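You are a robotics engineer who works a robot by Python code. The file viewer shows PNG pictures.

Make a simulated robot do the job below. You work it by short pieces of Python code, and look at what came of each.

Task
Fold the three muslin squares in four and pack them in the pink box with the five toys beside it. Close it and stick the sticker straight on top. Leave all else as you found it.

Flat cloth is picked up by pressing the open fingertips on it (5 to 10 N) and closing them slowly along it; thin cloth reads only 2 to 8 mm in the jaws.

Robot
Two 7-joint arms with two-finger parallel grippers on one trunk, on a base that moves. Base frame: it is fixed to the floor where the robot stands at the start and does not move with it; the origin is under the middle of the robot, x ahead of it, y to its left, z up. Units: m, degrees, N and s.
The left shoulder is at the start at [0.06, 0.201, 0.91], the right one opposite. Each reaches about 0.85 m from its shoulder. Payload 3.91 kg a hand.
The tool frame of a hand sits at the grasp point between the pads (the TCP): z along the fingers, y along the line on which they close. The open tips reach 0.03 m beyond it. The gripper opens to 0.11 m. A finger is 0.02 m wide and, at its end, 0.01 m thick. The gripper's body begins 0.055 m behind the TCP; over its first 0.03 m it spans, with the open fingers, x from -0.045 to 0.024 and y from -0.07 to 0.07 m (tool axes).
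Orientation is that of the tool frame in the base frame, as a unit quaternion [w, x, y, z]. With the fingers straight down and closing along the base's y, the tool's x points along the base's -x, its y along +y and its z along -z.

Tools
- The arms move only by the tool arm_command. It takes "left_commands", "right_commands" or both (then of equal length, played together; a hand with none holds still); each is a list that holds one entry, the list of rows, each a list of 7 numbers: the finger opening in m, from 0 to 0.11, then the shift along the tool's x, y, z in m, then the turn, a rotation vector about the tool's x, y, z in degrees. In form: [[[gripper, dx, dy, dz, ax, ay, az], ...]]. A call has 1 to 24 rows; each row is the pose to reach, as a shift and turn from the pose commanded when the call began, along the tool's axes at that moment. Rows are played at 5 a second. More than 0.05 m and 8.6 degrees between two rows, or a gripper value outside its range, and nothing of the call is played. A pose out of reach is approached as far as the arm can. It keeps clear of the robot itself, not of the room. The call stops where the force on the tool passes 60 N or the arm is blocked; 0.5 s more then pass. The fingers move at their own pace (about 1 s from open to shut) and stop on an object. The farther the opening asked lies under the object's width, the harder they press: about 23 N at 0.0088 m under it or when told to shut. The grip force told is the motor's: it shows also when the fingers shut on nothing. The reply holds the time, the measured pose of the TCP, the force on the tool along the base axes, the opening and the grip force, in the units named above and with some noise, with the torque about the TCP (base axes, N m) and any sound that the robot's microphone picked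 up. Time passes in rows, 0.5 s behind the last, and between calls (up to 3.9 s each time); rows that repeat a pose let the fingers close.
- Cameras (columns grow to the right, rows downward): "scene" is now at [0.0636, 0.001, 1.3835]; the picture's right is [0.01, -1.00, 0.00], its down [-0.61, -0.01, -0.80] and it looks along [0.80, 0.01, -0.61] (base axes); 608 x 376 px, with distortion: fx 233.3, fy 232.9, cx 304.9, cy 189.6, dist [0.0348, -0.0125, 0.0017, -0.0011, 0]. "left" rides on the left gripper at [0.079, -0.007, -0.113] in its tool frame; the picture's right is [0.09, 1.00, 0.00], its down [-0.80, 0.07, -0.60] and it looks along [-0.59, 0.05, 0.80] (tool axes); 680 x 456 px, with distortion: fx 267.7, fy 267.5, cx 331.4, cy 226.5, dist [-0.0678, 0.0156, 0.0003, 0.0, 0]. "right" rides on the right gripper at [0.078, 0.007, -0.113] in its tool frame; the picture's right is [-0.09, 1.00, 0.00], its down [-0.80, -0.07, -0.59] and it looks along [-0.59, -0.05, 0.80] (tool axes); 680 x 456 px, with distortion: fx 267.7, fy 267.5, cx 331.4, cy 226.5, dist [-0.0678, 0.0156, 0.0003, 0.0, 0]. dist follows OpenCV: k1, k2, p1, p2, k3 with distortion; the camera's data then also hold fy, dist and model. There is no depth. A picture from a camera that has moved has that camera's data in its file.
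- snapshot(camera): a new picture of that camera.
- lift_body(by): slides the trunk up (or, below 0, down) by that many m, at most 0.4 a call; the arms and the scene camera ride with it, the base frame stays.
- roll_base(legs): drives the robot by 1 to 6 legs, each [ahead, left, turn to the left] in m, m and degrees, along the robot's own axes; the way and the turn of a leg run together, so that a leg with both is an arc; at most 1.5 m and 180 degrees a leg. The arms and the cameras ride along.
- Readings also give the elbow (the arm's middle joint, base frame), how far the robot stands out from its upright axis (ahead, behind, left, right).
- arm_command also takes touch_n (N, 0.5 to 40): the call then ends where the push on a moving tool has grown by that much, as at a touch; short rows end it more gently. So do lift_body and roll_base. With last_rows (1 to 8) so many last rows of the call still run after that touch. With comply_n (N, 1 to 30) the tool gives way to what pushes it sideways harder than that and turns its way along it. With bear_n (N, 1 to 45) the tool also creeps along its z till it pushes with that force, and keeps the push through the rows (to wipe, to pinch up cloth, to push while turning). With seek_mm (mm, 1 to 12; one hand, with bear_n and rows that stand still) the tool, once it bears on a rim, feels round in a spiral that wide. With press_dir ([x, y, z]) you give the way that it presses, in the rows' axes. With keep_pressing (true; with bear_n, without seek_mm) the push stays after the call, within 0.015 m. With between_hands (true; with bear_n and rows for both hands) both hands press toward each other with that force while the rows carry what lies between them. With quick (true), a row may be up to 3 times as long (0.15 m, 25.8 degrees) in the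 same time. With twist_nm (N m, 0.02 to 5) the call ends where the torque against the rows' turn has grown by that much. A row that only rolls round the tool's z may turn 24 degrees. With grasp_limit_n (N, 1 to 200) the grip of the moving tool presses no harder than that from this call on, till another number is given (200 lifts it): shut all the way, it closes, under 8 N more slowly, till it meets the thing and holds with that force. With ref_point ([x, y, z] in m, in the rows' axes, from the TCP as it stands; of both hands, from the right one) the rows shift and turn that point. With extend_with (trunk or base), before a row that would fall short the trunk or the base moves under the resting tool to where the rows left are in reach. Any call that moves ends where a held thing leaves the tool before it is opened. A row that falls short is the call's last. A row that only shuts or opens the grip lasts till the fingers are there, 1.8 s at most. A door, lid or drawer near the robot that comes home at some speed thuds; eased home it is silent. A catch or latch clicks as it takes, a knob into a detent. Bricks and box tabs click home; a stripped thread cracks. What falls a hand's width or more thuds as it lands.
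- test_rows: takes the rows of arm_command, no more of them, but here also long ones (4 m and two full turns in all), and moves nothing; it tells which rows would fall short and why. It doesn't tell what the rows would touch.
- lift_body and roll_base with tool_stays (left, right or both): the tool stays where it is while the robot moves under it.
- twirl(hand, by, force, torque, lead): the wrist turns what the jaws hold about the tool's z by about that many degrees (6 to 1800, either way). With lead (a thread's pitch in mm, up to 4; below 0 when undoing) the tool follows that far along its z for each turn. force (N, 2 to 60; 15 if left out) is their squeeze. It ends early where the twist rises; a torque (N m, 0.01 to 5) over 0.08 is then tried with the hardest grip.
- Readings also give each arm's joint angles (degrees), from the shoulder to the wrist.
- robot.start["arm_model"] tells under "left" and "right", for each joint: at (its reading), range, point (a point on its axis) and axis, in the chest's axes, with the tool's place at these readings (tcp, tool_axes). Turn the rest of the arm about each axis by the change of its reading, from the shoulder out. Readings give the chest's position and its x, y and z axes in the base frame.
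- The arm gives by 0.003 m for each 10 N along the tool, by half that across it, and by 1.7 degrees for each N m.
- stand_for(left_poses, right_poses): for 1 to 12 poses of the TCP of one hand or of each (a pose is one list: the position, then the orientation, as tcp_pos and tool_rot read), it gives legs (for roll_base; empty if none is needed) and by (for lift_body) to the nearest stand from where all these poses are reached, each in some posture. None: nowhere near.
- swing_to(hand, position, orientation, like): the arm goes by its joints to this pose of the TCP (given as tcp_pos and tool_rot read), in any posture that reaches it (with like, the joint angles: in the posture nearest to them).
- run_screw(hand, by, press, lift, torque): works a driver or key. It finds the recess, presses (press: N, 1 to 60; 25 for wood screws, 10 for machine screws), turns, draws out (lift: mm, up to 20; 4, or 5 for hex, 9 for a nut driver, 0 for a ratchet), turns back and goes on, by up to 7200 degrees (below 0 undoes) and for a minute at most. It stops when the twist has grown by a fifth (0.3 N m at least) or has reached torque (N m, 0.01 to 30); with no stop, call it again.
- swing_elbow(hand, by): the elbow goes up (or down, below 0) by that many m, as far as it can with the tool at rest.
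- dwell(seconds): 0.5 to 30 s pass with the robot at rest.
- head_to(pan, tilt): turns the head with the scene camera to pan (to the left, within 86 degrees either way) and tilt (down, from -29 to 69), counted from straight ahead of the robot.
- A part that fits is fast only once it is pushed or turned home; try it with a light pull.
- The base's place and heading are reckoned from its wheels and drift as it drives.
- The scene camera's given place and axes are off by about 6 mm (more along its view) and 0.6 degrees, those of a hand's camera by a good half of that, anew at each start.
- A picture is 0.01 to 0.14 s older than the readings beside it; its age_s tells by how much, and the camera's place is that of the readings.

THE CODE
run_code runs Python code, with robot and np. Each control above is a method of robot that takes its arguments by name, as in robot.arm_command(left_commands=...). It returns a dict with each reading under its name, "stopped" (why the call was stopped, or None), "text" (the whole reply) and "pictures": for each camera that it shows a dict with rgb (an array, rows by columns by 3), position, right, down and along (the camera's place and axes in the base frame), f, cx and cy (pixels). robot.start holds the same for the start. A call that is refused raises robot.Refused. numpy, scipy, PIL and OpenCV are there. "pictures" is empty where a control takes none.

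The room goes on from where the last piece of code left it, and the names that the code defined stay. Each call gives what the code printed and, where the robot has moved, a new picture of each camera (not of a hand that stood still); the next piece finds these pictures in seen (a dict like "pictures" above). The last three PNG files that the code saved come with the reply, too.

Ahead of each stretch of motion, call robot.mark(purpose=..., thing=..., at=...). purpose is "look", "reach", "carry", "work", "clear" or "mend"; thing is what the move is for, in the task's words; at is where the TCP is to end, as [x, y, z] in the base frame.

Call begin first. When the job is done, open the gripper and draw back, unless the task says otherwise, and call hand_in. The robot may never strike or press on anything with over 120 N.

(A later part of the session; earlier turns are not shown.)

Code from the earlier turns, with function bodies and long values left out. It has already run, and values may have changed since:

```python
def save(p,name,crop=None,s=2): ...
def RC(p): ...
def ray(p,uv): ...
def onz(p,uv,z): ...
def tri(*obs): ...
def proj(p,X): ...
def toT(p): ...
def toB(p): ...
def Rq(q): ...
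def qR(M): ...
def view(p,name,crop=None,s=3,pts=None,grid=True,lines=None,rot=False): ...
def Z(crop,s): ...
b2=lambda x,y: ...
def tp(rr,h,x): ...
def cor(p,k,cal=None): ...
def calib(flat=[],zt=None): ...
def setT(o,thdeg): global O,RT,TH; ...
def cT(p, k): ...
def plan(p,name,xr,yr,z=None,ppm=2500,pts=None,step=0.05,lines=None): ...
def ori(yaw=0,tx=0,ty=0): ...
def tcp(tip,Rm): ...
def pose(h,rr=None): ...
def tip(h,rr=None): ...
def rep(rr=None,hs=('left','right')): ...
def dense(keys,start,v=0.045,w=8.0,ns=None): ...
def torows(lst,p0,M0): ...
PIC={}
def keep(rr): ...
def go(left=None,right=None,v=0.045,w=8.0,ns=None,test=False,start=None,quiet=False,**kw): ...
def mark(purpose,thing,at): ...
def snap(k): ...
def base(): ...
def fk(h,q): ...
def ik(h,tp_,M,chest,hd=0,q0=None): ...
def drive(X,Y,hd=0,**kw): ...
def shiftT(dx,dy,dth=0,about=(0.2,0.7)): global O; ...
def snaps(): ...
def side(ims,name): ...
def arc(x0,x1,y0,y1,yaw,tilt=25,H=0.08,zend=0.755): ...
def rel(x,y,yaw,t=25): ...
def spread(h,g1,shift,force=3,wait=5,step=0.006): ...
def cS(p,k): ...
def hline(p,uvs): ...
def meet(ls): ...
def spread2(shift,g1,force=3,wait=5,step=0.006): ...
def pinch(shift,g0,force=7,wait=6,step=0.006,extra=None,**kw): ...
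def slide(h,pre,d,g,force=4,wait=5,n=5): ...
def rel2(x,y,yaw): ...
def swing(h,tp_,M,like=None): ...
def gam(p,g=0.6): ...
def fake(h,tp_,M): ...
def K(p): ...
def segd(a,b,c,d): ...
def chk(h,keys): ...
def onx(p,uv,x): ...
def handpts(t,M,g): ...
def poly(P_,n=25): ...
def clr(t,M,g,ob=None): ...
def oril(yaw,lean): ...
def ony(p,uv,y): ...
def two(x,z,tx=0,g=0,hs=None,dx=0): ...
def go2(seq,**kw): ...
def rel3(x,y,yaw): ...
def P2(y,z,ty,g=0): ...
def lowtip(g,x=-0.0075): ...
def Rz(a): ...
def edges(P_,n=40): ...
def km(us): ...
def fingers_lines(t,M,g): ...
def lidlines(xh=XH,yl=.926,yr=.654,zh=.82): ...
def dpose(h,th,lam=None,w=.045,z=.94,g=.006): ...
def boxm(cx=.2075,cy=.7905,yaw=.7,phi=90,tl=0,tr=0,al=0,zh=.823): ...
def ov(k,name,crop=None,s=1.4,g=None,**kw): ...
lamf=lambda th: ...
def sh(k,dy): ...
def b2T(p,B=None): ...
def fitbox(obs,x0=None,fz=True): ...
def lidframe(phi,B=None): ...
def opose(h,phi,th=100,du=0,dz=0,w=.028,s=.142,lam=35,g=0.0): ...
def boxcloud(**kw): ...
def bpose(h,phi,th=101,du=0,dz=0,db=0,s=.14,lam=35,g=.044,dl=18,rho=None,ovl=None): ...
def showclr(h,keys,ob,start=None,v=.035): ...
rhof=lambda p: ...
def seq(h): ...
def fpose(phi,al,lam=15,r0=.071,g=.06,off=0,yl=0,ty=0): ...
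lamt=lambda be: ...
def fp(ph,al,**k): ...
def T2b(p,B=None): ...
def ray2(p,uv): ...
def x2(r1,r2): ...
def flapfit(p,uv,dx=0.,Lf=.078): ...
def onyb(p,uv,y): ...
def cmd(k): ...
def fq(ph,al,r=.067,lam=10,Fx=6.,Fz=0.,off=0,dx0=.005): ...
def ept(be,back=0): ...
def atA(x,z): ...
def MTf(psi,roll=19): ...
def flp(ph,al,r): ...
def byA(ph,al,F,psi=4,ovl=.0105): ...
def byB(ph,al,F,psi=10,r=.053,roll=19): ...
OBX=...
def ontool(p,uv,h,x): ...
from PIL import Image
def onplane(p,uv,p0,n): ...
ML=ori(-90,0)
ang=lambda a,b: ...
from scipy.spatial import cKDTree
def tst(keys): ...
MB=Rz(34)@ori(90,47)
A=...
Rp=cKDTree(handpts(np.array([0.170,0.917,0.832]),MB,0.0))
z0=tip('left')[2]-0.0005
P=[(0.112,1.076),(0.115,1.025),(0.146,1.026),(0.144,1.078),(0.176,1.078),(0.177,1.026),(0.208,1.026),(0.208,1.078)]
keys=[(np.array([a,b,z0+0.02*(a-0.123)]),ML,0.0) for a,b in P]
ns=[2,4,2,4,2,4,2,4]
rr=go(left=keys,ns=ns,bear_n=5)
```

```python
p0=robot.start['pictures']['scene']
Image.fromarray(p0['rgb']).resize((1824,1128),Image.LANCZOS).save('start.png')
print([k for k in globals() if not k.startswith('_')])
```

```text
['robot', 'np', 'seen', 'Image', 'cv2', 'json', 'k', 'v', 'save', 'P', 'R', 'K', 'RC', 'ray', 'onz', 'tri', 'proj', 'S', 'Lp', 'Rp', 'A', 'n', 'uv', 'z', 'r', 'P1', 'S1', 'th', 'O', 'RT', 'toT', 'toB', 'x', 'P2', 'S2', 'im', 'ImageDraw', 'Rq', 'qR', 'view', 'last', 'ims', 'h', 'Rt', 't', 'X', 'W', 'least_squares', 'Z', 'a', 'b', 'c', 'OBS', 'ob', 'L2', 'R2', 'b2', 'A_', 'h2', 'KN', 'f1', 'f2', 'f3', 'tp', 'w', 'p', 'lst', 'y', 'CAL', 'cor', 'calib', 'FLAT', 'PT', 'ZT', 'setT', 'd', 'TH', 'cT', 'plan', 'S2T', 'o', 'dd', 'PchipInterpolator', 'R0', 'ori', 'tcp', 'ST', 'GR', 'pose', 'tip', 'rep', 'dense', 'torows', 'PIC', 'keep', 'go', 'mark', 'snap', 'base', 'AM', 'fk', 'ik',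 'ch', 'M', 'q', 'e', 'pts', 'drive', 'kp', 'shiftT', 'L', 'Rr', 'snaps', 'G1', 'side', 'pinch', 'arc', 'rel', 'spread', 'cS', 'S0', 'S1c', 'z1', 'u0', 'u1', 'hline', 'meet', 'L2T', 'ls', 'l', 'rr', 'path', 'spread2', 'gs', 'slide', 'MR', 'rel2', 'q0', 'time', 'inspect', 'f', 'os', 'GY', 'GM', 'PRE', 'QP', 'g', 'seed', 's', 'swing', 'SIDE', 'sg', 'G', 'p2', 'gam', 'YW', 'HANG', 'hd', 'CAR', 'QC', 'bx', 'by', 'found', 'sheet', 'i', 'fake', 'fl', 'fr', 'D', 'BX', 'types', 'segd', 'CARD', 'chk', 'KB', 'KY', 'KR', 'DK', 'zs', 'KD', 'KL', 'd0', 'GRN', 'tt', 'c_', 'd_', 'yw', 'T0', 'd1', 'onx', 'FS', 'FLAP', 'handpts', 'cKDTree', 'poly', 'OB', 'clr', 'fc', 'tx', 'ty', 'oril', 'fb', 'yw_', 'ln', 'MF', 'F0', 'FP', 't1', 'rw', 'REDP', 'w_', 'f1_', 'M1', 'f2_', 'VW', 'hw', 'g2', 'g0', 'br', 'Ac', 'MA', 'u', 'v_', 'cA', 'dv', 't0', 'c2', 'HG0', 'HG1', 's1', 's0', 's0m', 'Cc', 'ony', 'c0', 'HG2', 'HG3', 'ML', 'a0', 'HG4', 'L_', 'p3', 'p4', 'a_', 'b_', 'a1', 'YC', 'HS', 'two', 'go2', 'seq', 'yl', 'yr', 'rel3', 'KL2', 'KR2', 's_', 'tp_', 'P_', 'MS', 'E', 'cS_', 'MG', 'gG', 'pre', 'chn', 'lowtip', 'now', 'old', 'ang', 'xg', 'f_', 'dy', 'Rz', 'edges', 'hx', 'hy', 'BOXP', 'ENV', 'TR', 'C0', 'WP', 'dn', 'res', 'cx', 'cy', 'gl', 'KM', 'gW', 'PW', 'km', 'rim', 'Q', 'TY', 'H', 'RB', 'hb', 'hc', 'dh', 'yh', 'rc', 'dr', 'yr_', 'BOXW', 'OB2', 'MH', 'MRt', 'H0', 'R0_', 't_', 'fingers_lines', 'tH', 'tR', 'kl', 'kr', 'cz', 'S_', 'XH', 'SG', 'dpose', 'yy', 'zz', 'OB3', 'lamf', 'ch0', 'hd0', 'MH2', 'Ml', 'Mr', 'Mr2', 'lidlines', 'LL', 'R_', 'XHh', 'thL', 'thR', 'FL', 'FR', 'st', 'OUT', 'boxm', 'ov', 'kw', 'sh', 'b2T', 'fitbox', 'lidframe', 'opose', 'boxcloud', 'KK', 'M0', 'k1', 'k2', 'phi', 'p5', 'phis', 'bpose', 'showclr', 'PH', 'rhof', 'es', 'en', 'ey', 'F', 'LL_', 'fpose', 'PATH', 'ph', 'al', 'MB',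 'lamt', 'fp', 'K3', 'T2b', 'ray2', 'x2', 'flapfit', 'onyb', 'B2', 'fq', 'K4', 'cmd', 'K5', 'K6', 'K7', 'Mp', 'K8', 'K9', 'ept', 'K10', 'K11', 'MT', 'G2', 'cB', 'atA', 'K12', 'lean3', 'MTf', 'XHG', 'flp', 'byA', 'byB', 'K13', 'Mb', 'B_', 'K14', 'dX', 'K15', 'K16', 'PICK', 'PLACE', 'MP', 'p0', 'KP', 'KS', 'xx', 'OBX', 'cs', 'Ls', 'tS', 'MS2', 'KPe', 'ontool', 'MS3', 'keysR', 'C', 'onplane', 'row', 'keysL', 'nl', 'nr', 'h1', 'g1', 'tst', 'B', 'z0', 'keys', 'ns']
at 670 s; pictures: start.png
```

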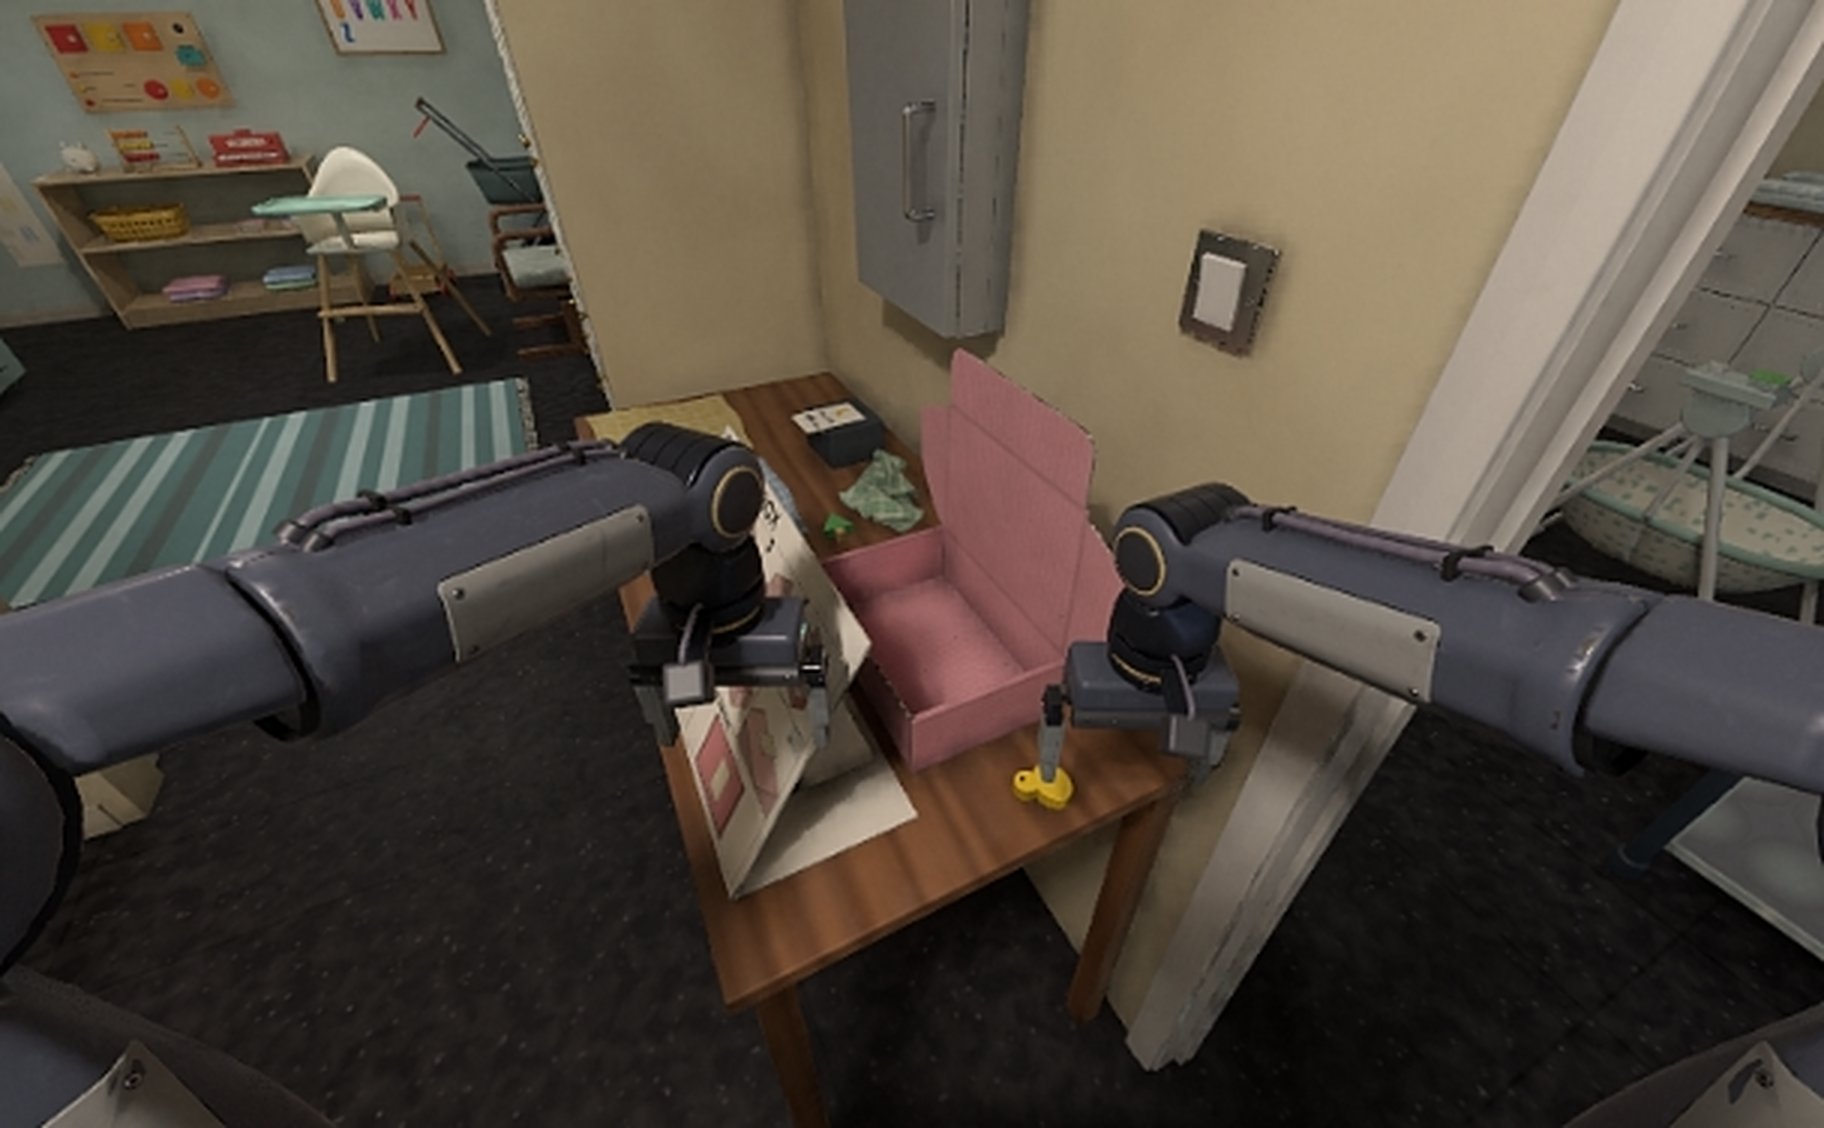

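```python
keys=[(np.array([0.212,1.070,0.832]),ML,0.0),(np.array([0.229,1.03,0.832]),ML,0.0),(np.array([0.233,1.021,0.8262]),ML,0.0)]
print(Rp.query(handpts(keys[-1][0],ML,0.0))[0].min())
mark('work','sticker',tcp(np.array([0.239,1.07,0.825]),ML))
rr=go(left=keys,ns=[1,2,1])
k2=[(np.array([0.233,1.021,0.8255]),ML,0.0),(np.array([0.238,1.071,0.8255]),ML,0.0)]
if not rr['stopped']:
    rr=go(left=k2,ns=[3,5],start={'left':cmd(keys[-1])},bear_n=5)
rep(hs=('right',))
snaps()
plan(PIC['left'],'pl.png',(0.06,0.32),(0.93,1.2),z=0.8243,ppm=3500)
view(PIC['scene'],'s.png',crop=(170,165,290,255),s=8)
```

```text
0.03670471722976371
left tip [0.2321 1.0258 0.8256] z [-0.    0.01 -1.  ] y [ 1.    0.01 -0.  ] F [-2.5  2.8  5. ] w 0.0 gf 15.6 elb [-0.02  1.15  1.19] q [ 24  59  36  74 -57  67 -62]
t 670.9 stopped None ["left joints allow a turn about the tool's z of: [110.0, -290.0]"]
left tip [0.2379 1.0722 0.8256] z [-0. -0. -1.] y [ 1.    0.01 -0.  ] F [ 0.1 -4.5  4.2] w 0.0 gf 16.1 elb [-0.03  1.17  1.18] q [ 28  58  36  70 -56  67 -70]
t 673.0 stopped None ["left joints allow a turn about the tool's z of: [100.0, -300.0]"]
right tip [0.1707 0.9197 0.8322] z [ 0.61  0.42 -0.67] y [-0.56 -0.38 -0.74] F [0.1 3.6 6.7] w 0.0 gf 0.3 elb [-0.04  0.69  1.26] q [ -35   63   -2  104 -156   26   58]
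t 673.0 stopped None ["left joints allow a turn about the tool's z of: [100.0, -300.0]"]
at 673 s; pictures: scene, left, pl.png, s.png
```

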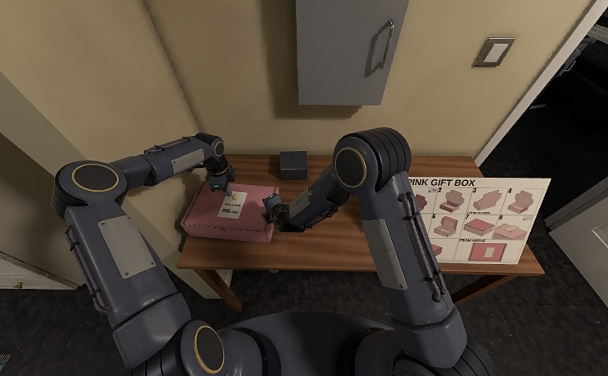

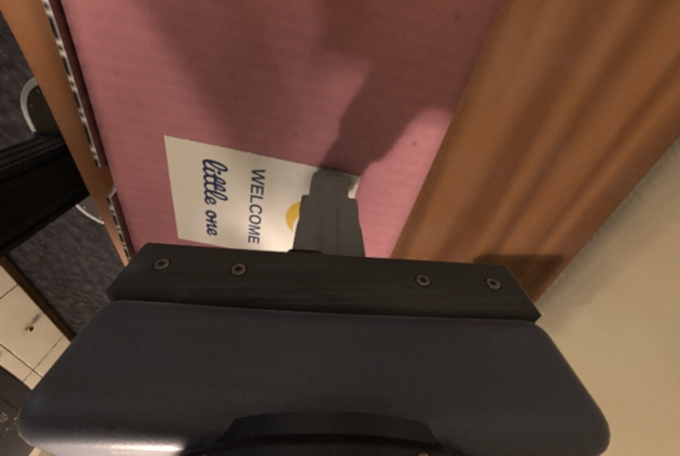

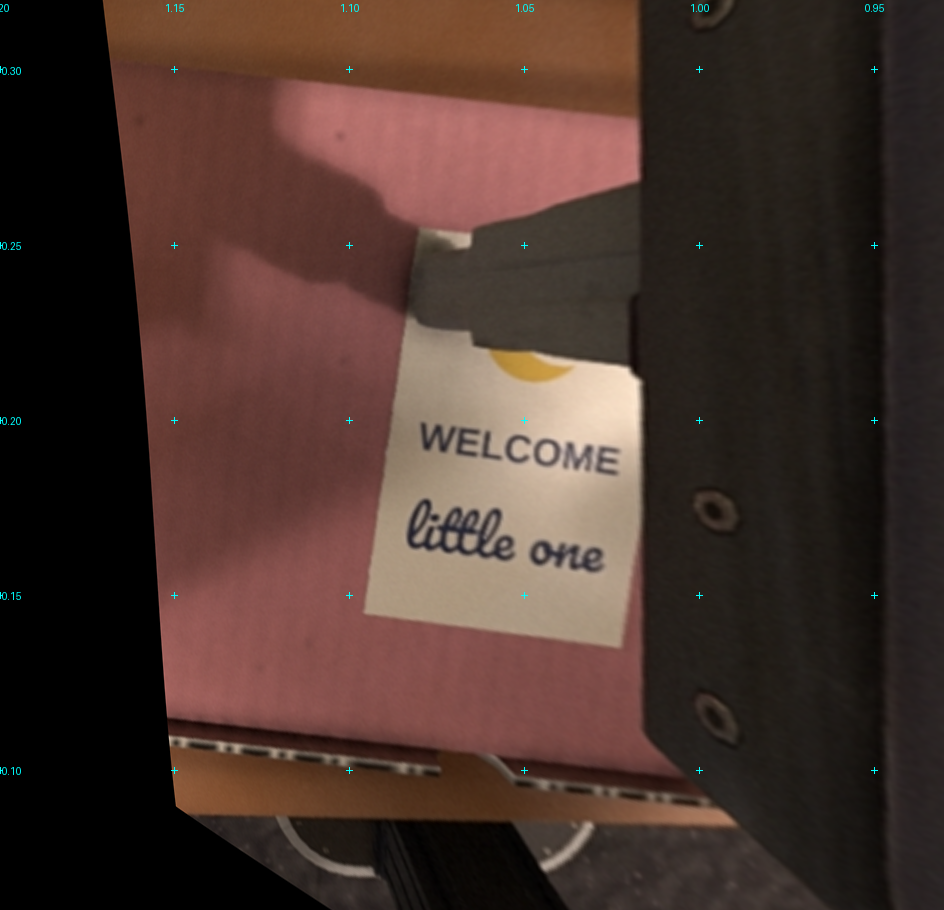

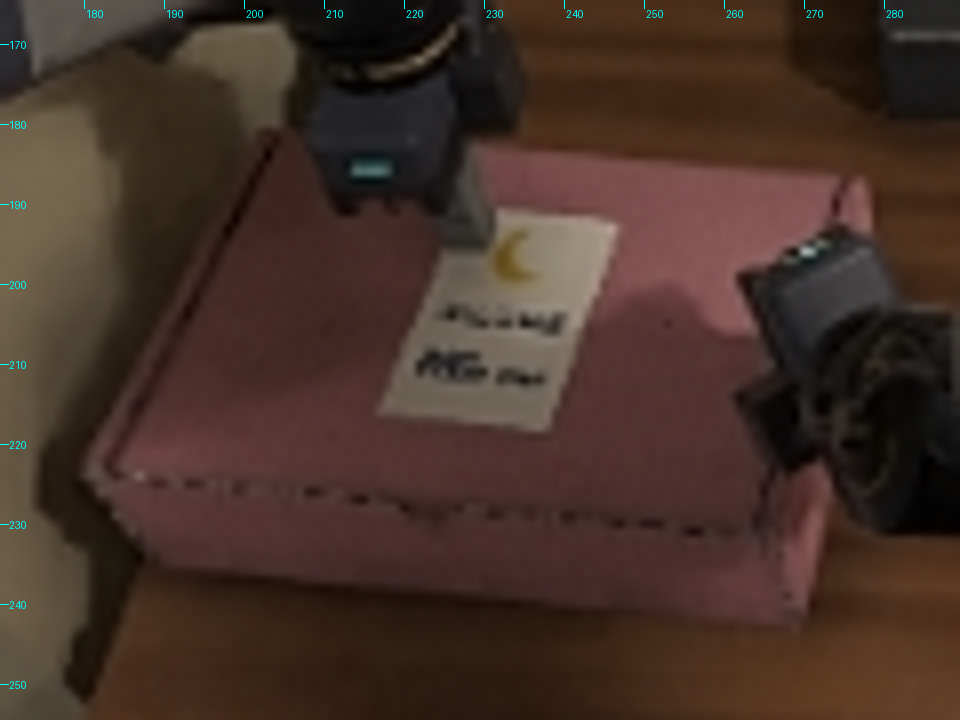

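```python
tl,tr=tip('left'),tip('right'); Ml_,Mr_=pose('left')[1],pose('right')[1]
c=np.array([0.194,1.051,0]); Q_=Rz(6.4); d=np.array([-0.006,-0.06,0])
mv=lambda p: c+Q_@(p-c)+d
kl=[(mv(tl),Q_@Ml_,0.0)]; kr=[(mv(tr),Q_@Mr_,0.0)]
_=go(left=kl,right=kr,ns=[6],test=True)
mark('carry','pink box',tcp(kl[0][0],kl[0][1]))
rr=go(left=kl,right=kr,ns=[6])
kl2=[(kl[0][0]+[0,0,0.02],Q_@Ml_,0.0),(np.array([0.205,1.03,0.92]),ML,0.05),(np.array([0.15,1.05,1.0]),ML,0.09)]
kr2=[(kr[0][0]+[-0.002,-0.002,0.02],Q_@Mr_,0.0),(np.array([0.15,0.82,0.92]),Rz(35)@ori(90,46),0.04),(np.array([0.11,0.76,0.98]),Rz(30)@ori(90,45),0.09)]
_=go(left=kl2,right=kr2,test=True)
showclr('right',kr2,{'card':OBX['card']})
```

```text
6 rows: every row is in reach
left tip [0.2291 1.019  0.8256] z [-0.    0.01 -1.  ] y [ 0.99  0.11 -0.  ] F [-0.3 -2.1  5.3] w 0.0 gf 16.2 elb [-0.02  1.15  1.19] q [ 23  58  35  75 -56  66 -56]
right tip [0.1791 0.8585 0.8326] z [ 0.56  0.48 -0.67] y [-0.51 -0.44 -0.74] F [-1.3  6.4  6.1] w 0.0 gf 0.2 elb [-0.01  0.57  1.24] q [ -10   59   13  109 -164   24   40]
t 674.5 stopped None ["left joints allow a turn about the tool's z of: [120.0, -290.0]", "right joints allow a turn about the tool's z of: [230.0, -210.0]"]
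6 rows: every row is in reach
right 7 rows
   card [187, 182, 175, 171, 167, 161, 160]
   Ymax [880, 874, 863, 850, 834, 815, 794]
at 675 s; pictures: scene, right, left
```

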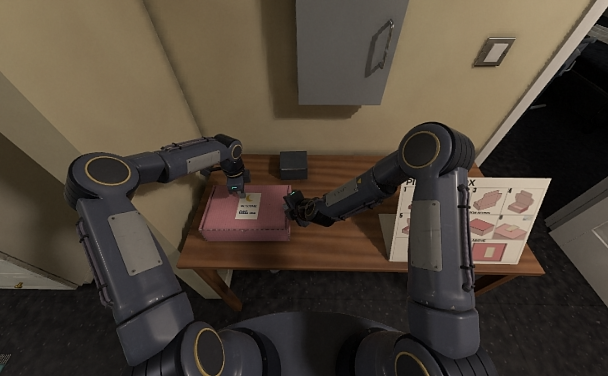

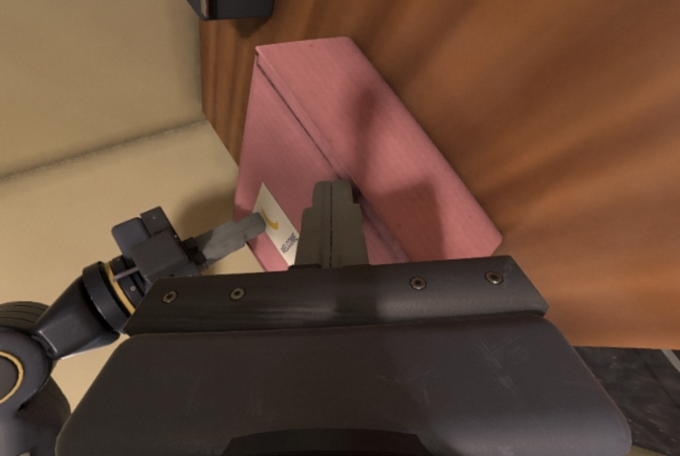

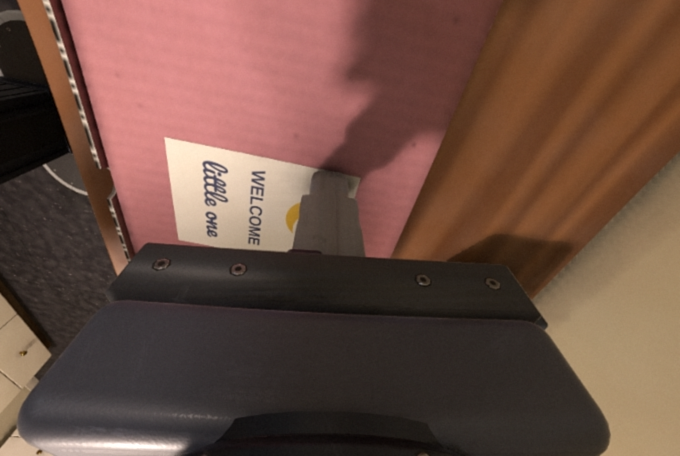

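```python
kr2[-1]=(np.array([0.12,0.78,0.98]),Rz(28)@ori(90,43),0.09)
chk('right',kr2)
mark('clear','pink box',tcp(kl2[-1][0],ML))
rr=go(left=kl2,right=kr2,ns=[2,3,3])
snaps()
plan(PIC['left'],'pl.png',(0.04,0.33),(0.8,1.2),z=0.8243,ppm=3000)
view(PIC['scene'],'s.png',crop=(170,135,330,275),s=7)
```

```text
[0.177 0.856 0.852] [ -12.   56.   13.  110. -162.   23.   39.] err 0.0 elb [-0.02  0.57  1.26] card-forearm 0.246
[0.15 0.82 0.92] [ -25.   40.    0.  118. -156.   16.   48.] err 0.0 elb [-0.1   0.58  1.34] card-forearm 0.28
[0.12 0.78 0.98] [ -29.   25.   -0.  123. -100.   14.   -0.] err 0.0 elb [-0.17  0.54  1.37] card-forearm 0.31
left tip [0.1504 1.0489 0.998 ] z [-0. -0. -1.] y [ 1.    0.01 -0.  ] F [ 0.4 -0.3 -0.5] w 0.0905 gf 0.1 elb [-0.13  1.17  1.3 ] q [ 31  32  45  86 -43  78 -67]
right tip [0.1204 0.7774 0.9775] z [ 0.6   0.31 -0.74] y [-0.65 -0.34 -0.68] F [-0.6 -0.4 -0.7] w 0.0898 gf 0.0 elb [-0.18  0.56  1.38] q [-38  25 -10 123 -99  11   1]
t 676.7 stopped None ["left joints allow a turn about the tool's z of: [120.0, -260.0]", "right joints allow a turn about the tool's z of: [170.0, -240.0]"]
at 677 s; pictures: scene, right, left, pl.png, s.png
```

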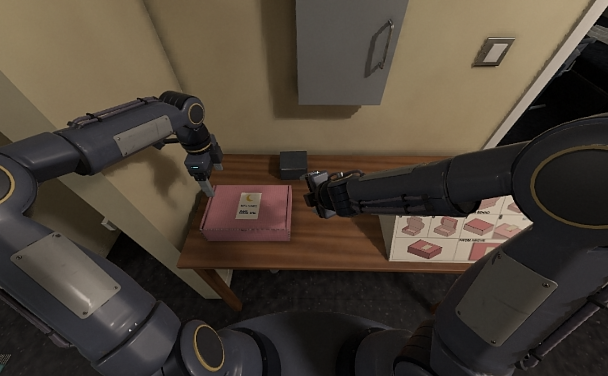

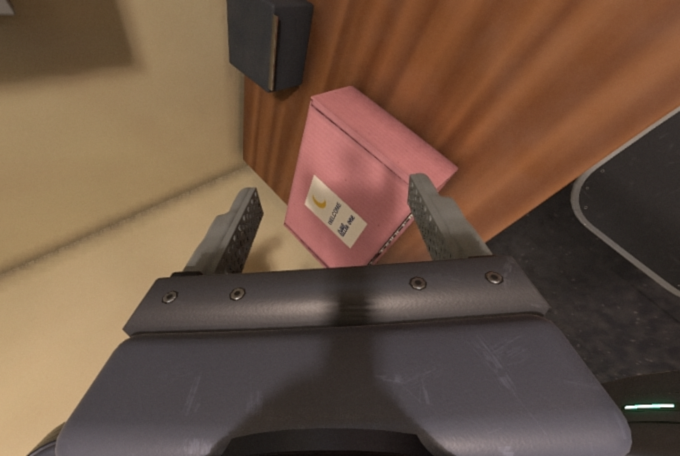

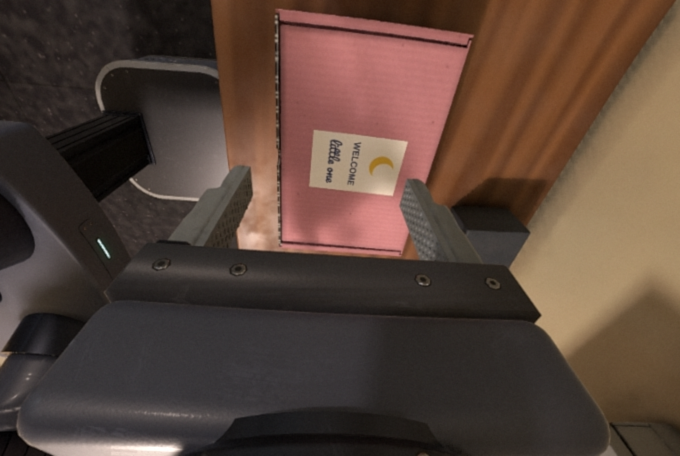

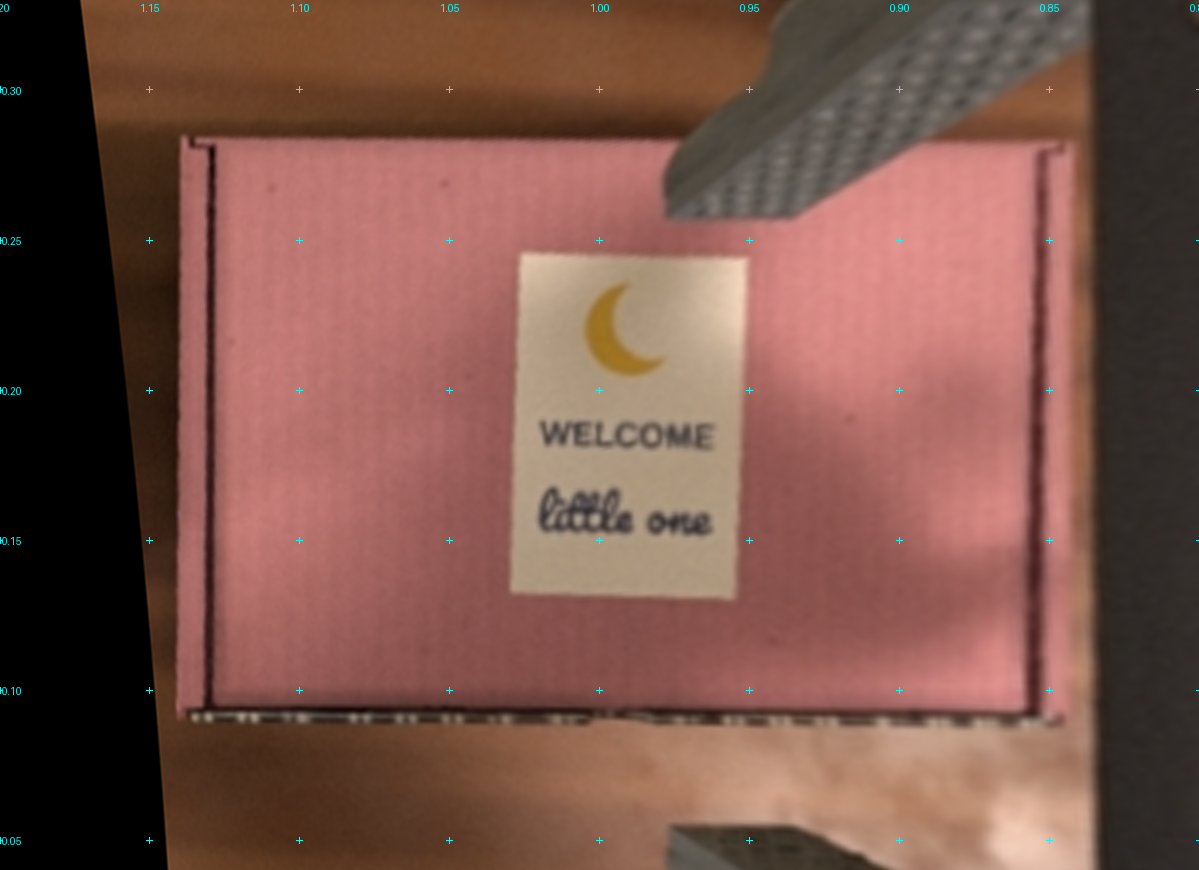

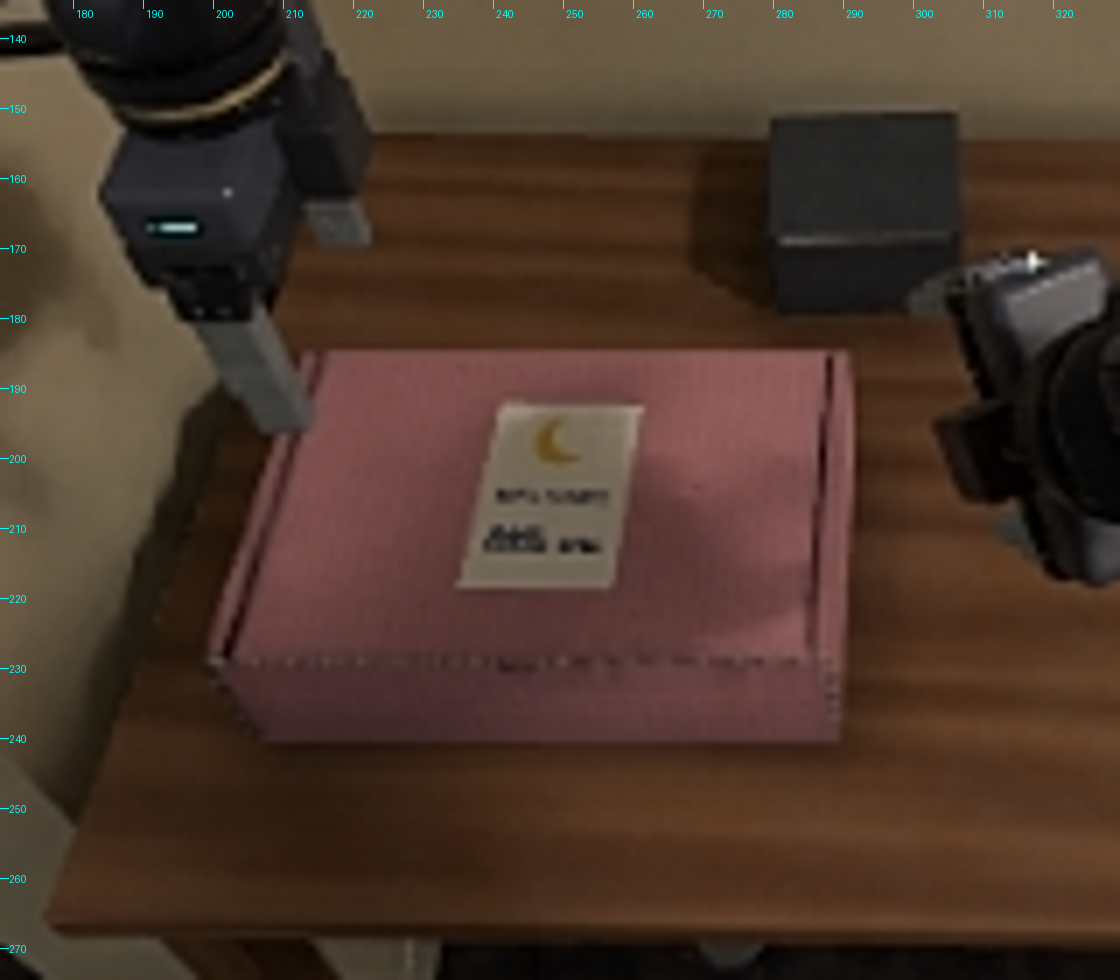

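```python
snaps()
view(PIC['right'],'r.png',crop=(260,70,480,280),s=5)
S=PIC['scene']
for uv in [(390,261.5),(518,264.5)]: print('card',onz(S,uv,0.7413).round(3))
for uv in [(280.3,179),(305.5,179)]: print('disp',onz(S,uv,0.7413).round(3))
view(S,'s.png',crop=(150,130,580,300),s=3)
```

```text
card [0.012 0.5   0.741]
card [0.005 0.08  0.741]
disp [0.388 0.897 0.741]
disp [0.387 0.785 0.741]
at 677 s; pictures: r.png, s.png
```

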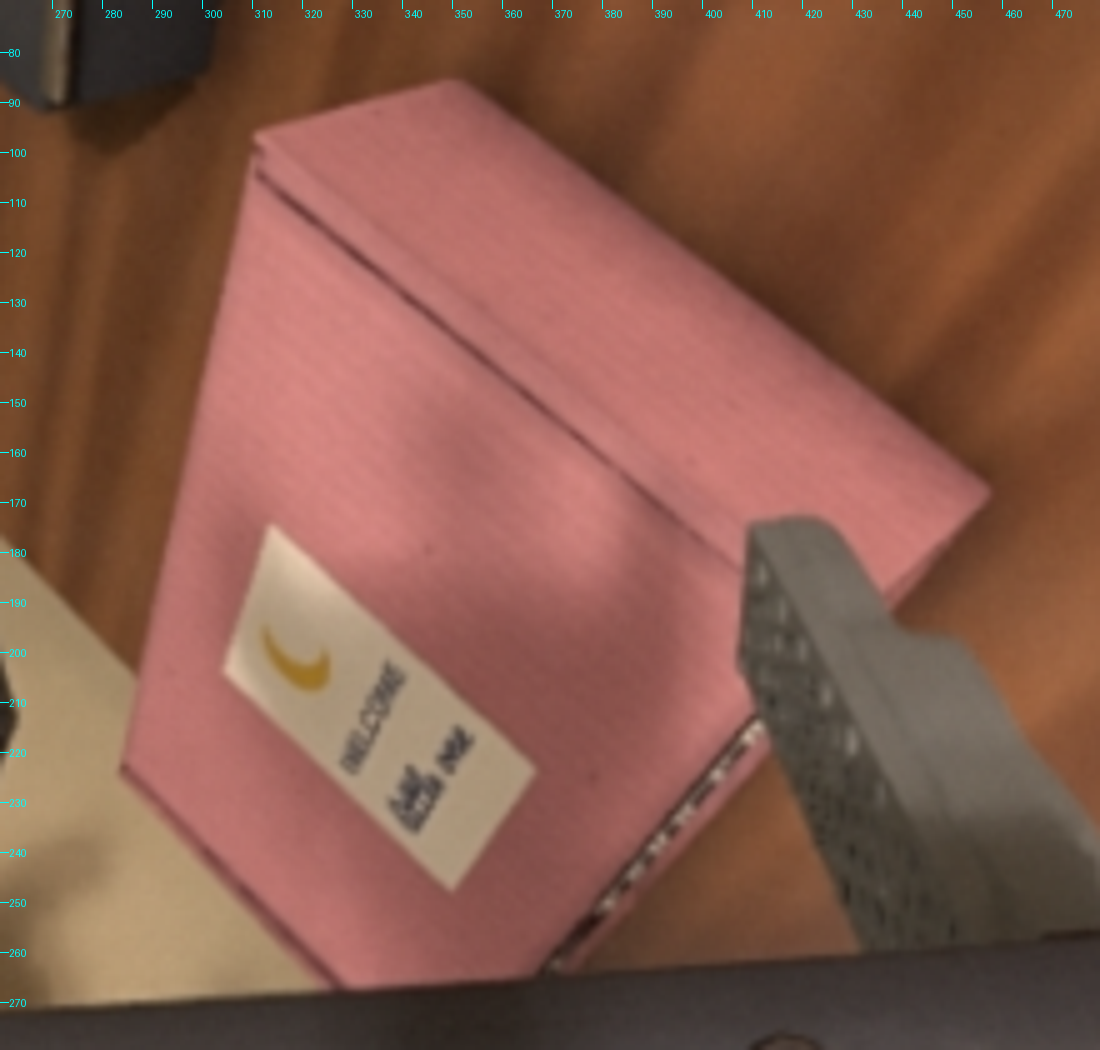

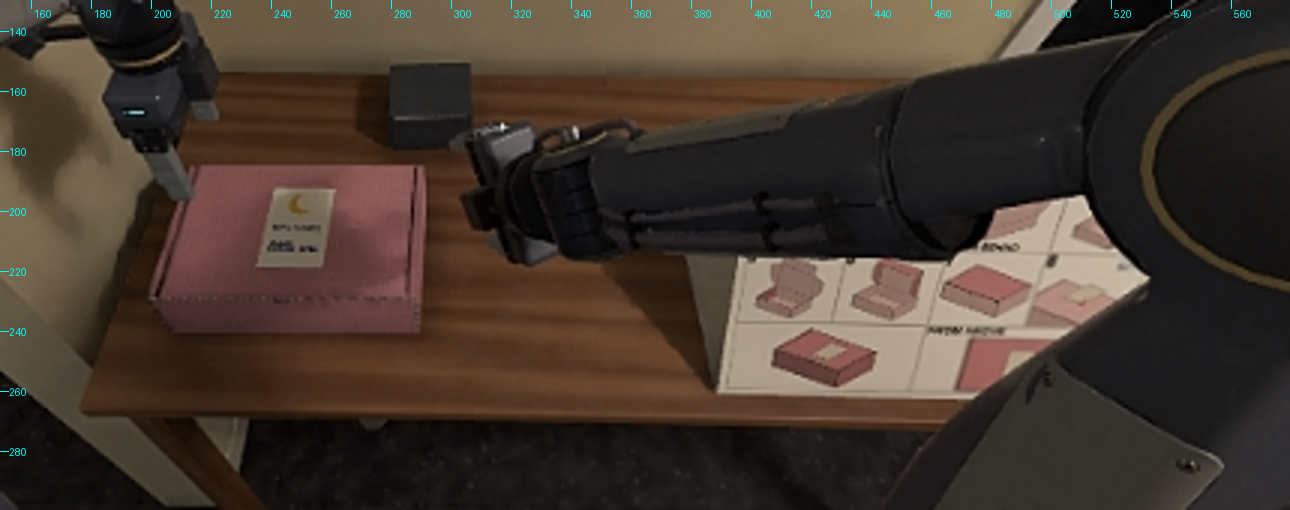

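Request:
hand_in()

```text
Handed in.
```

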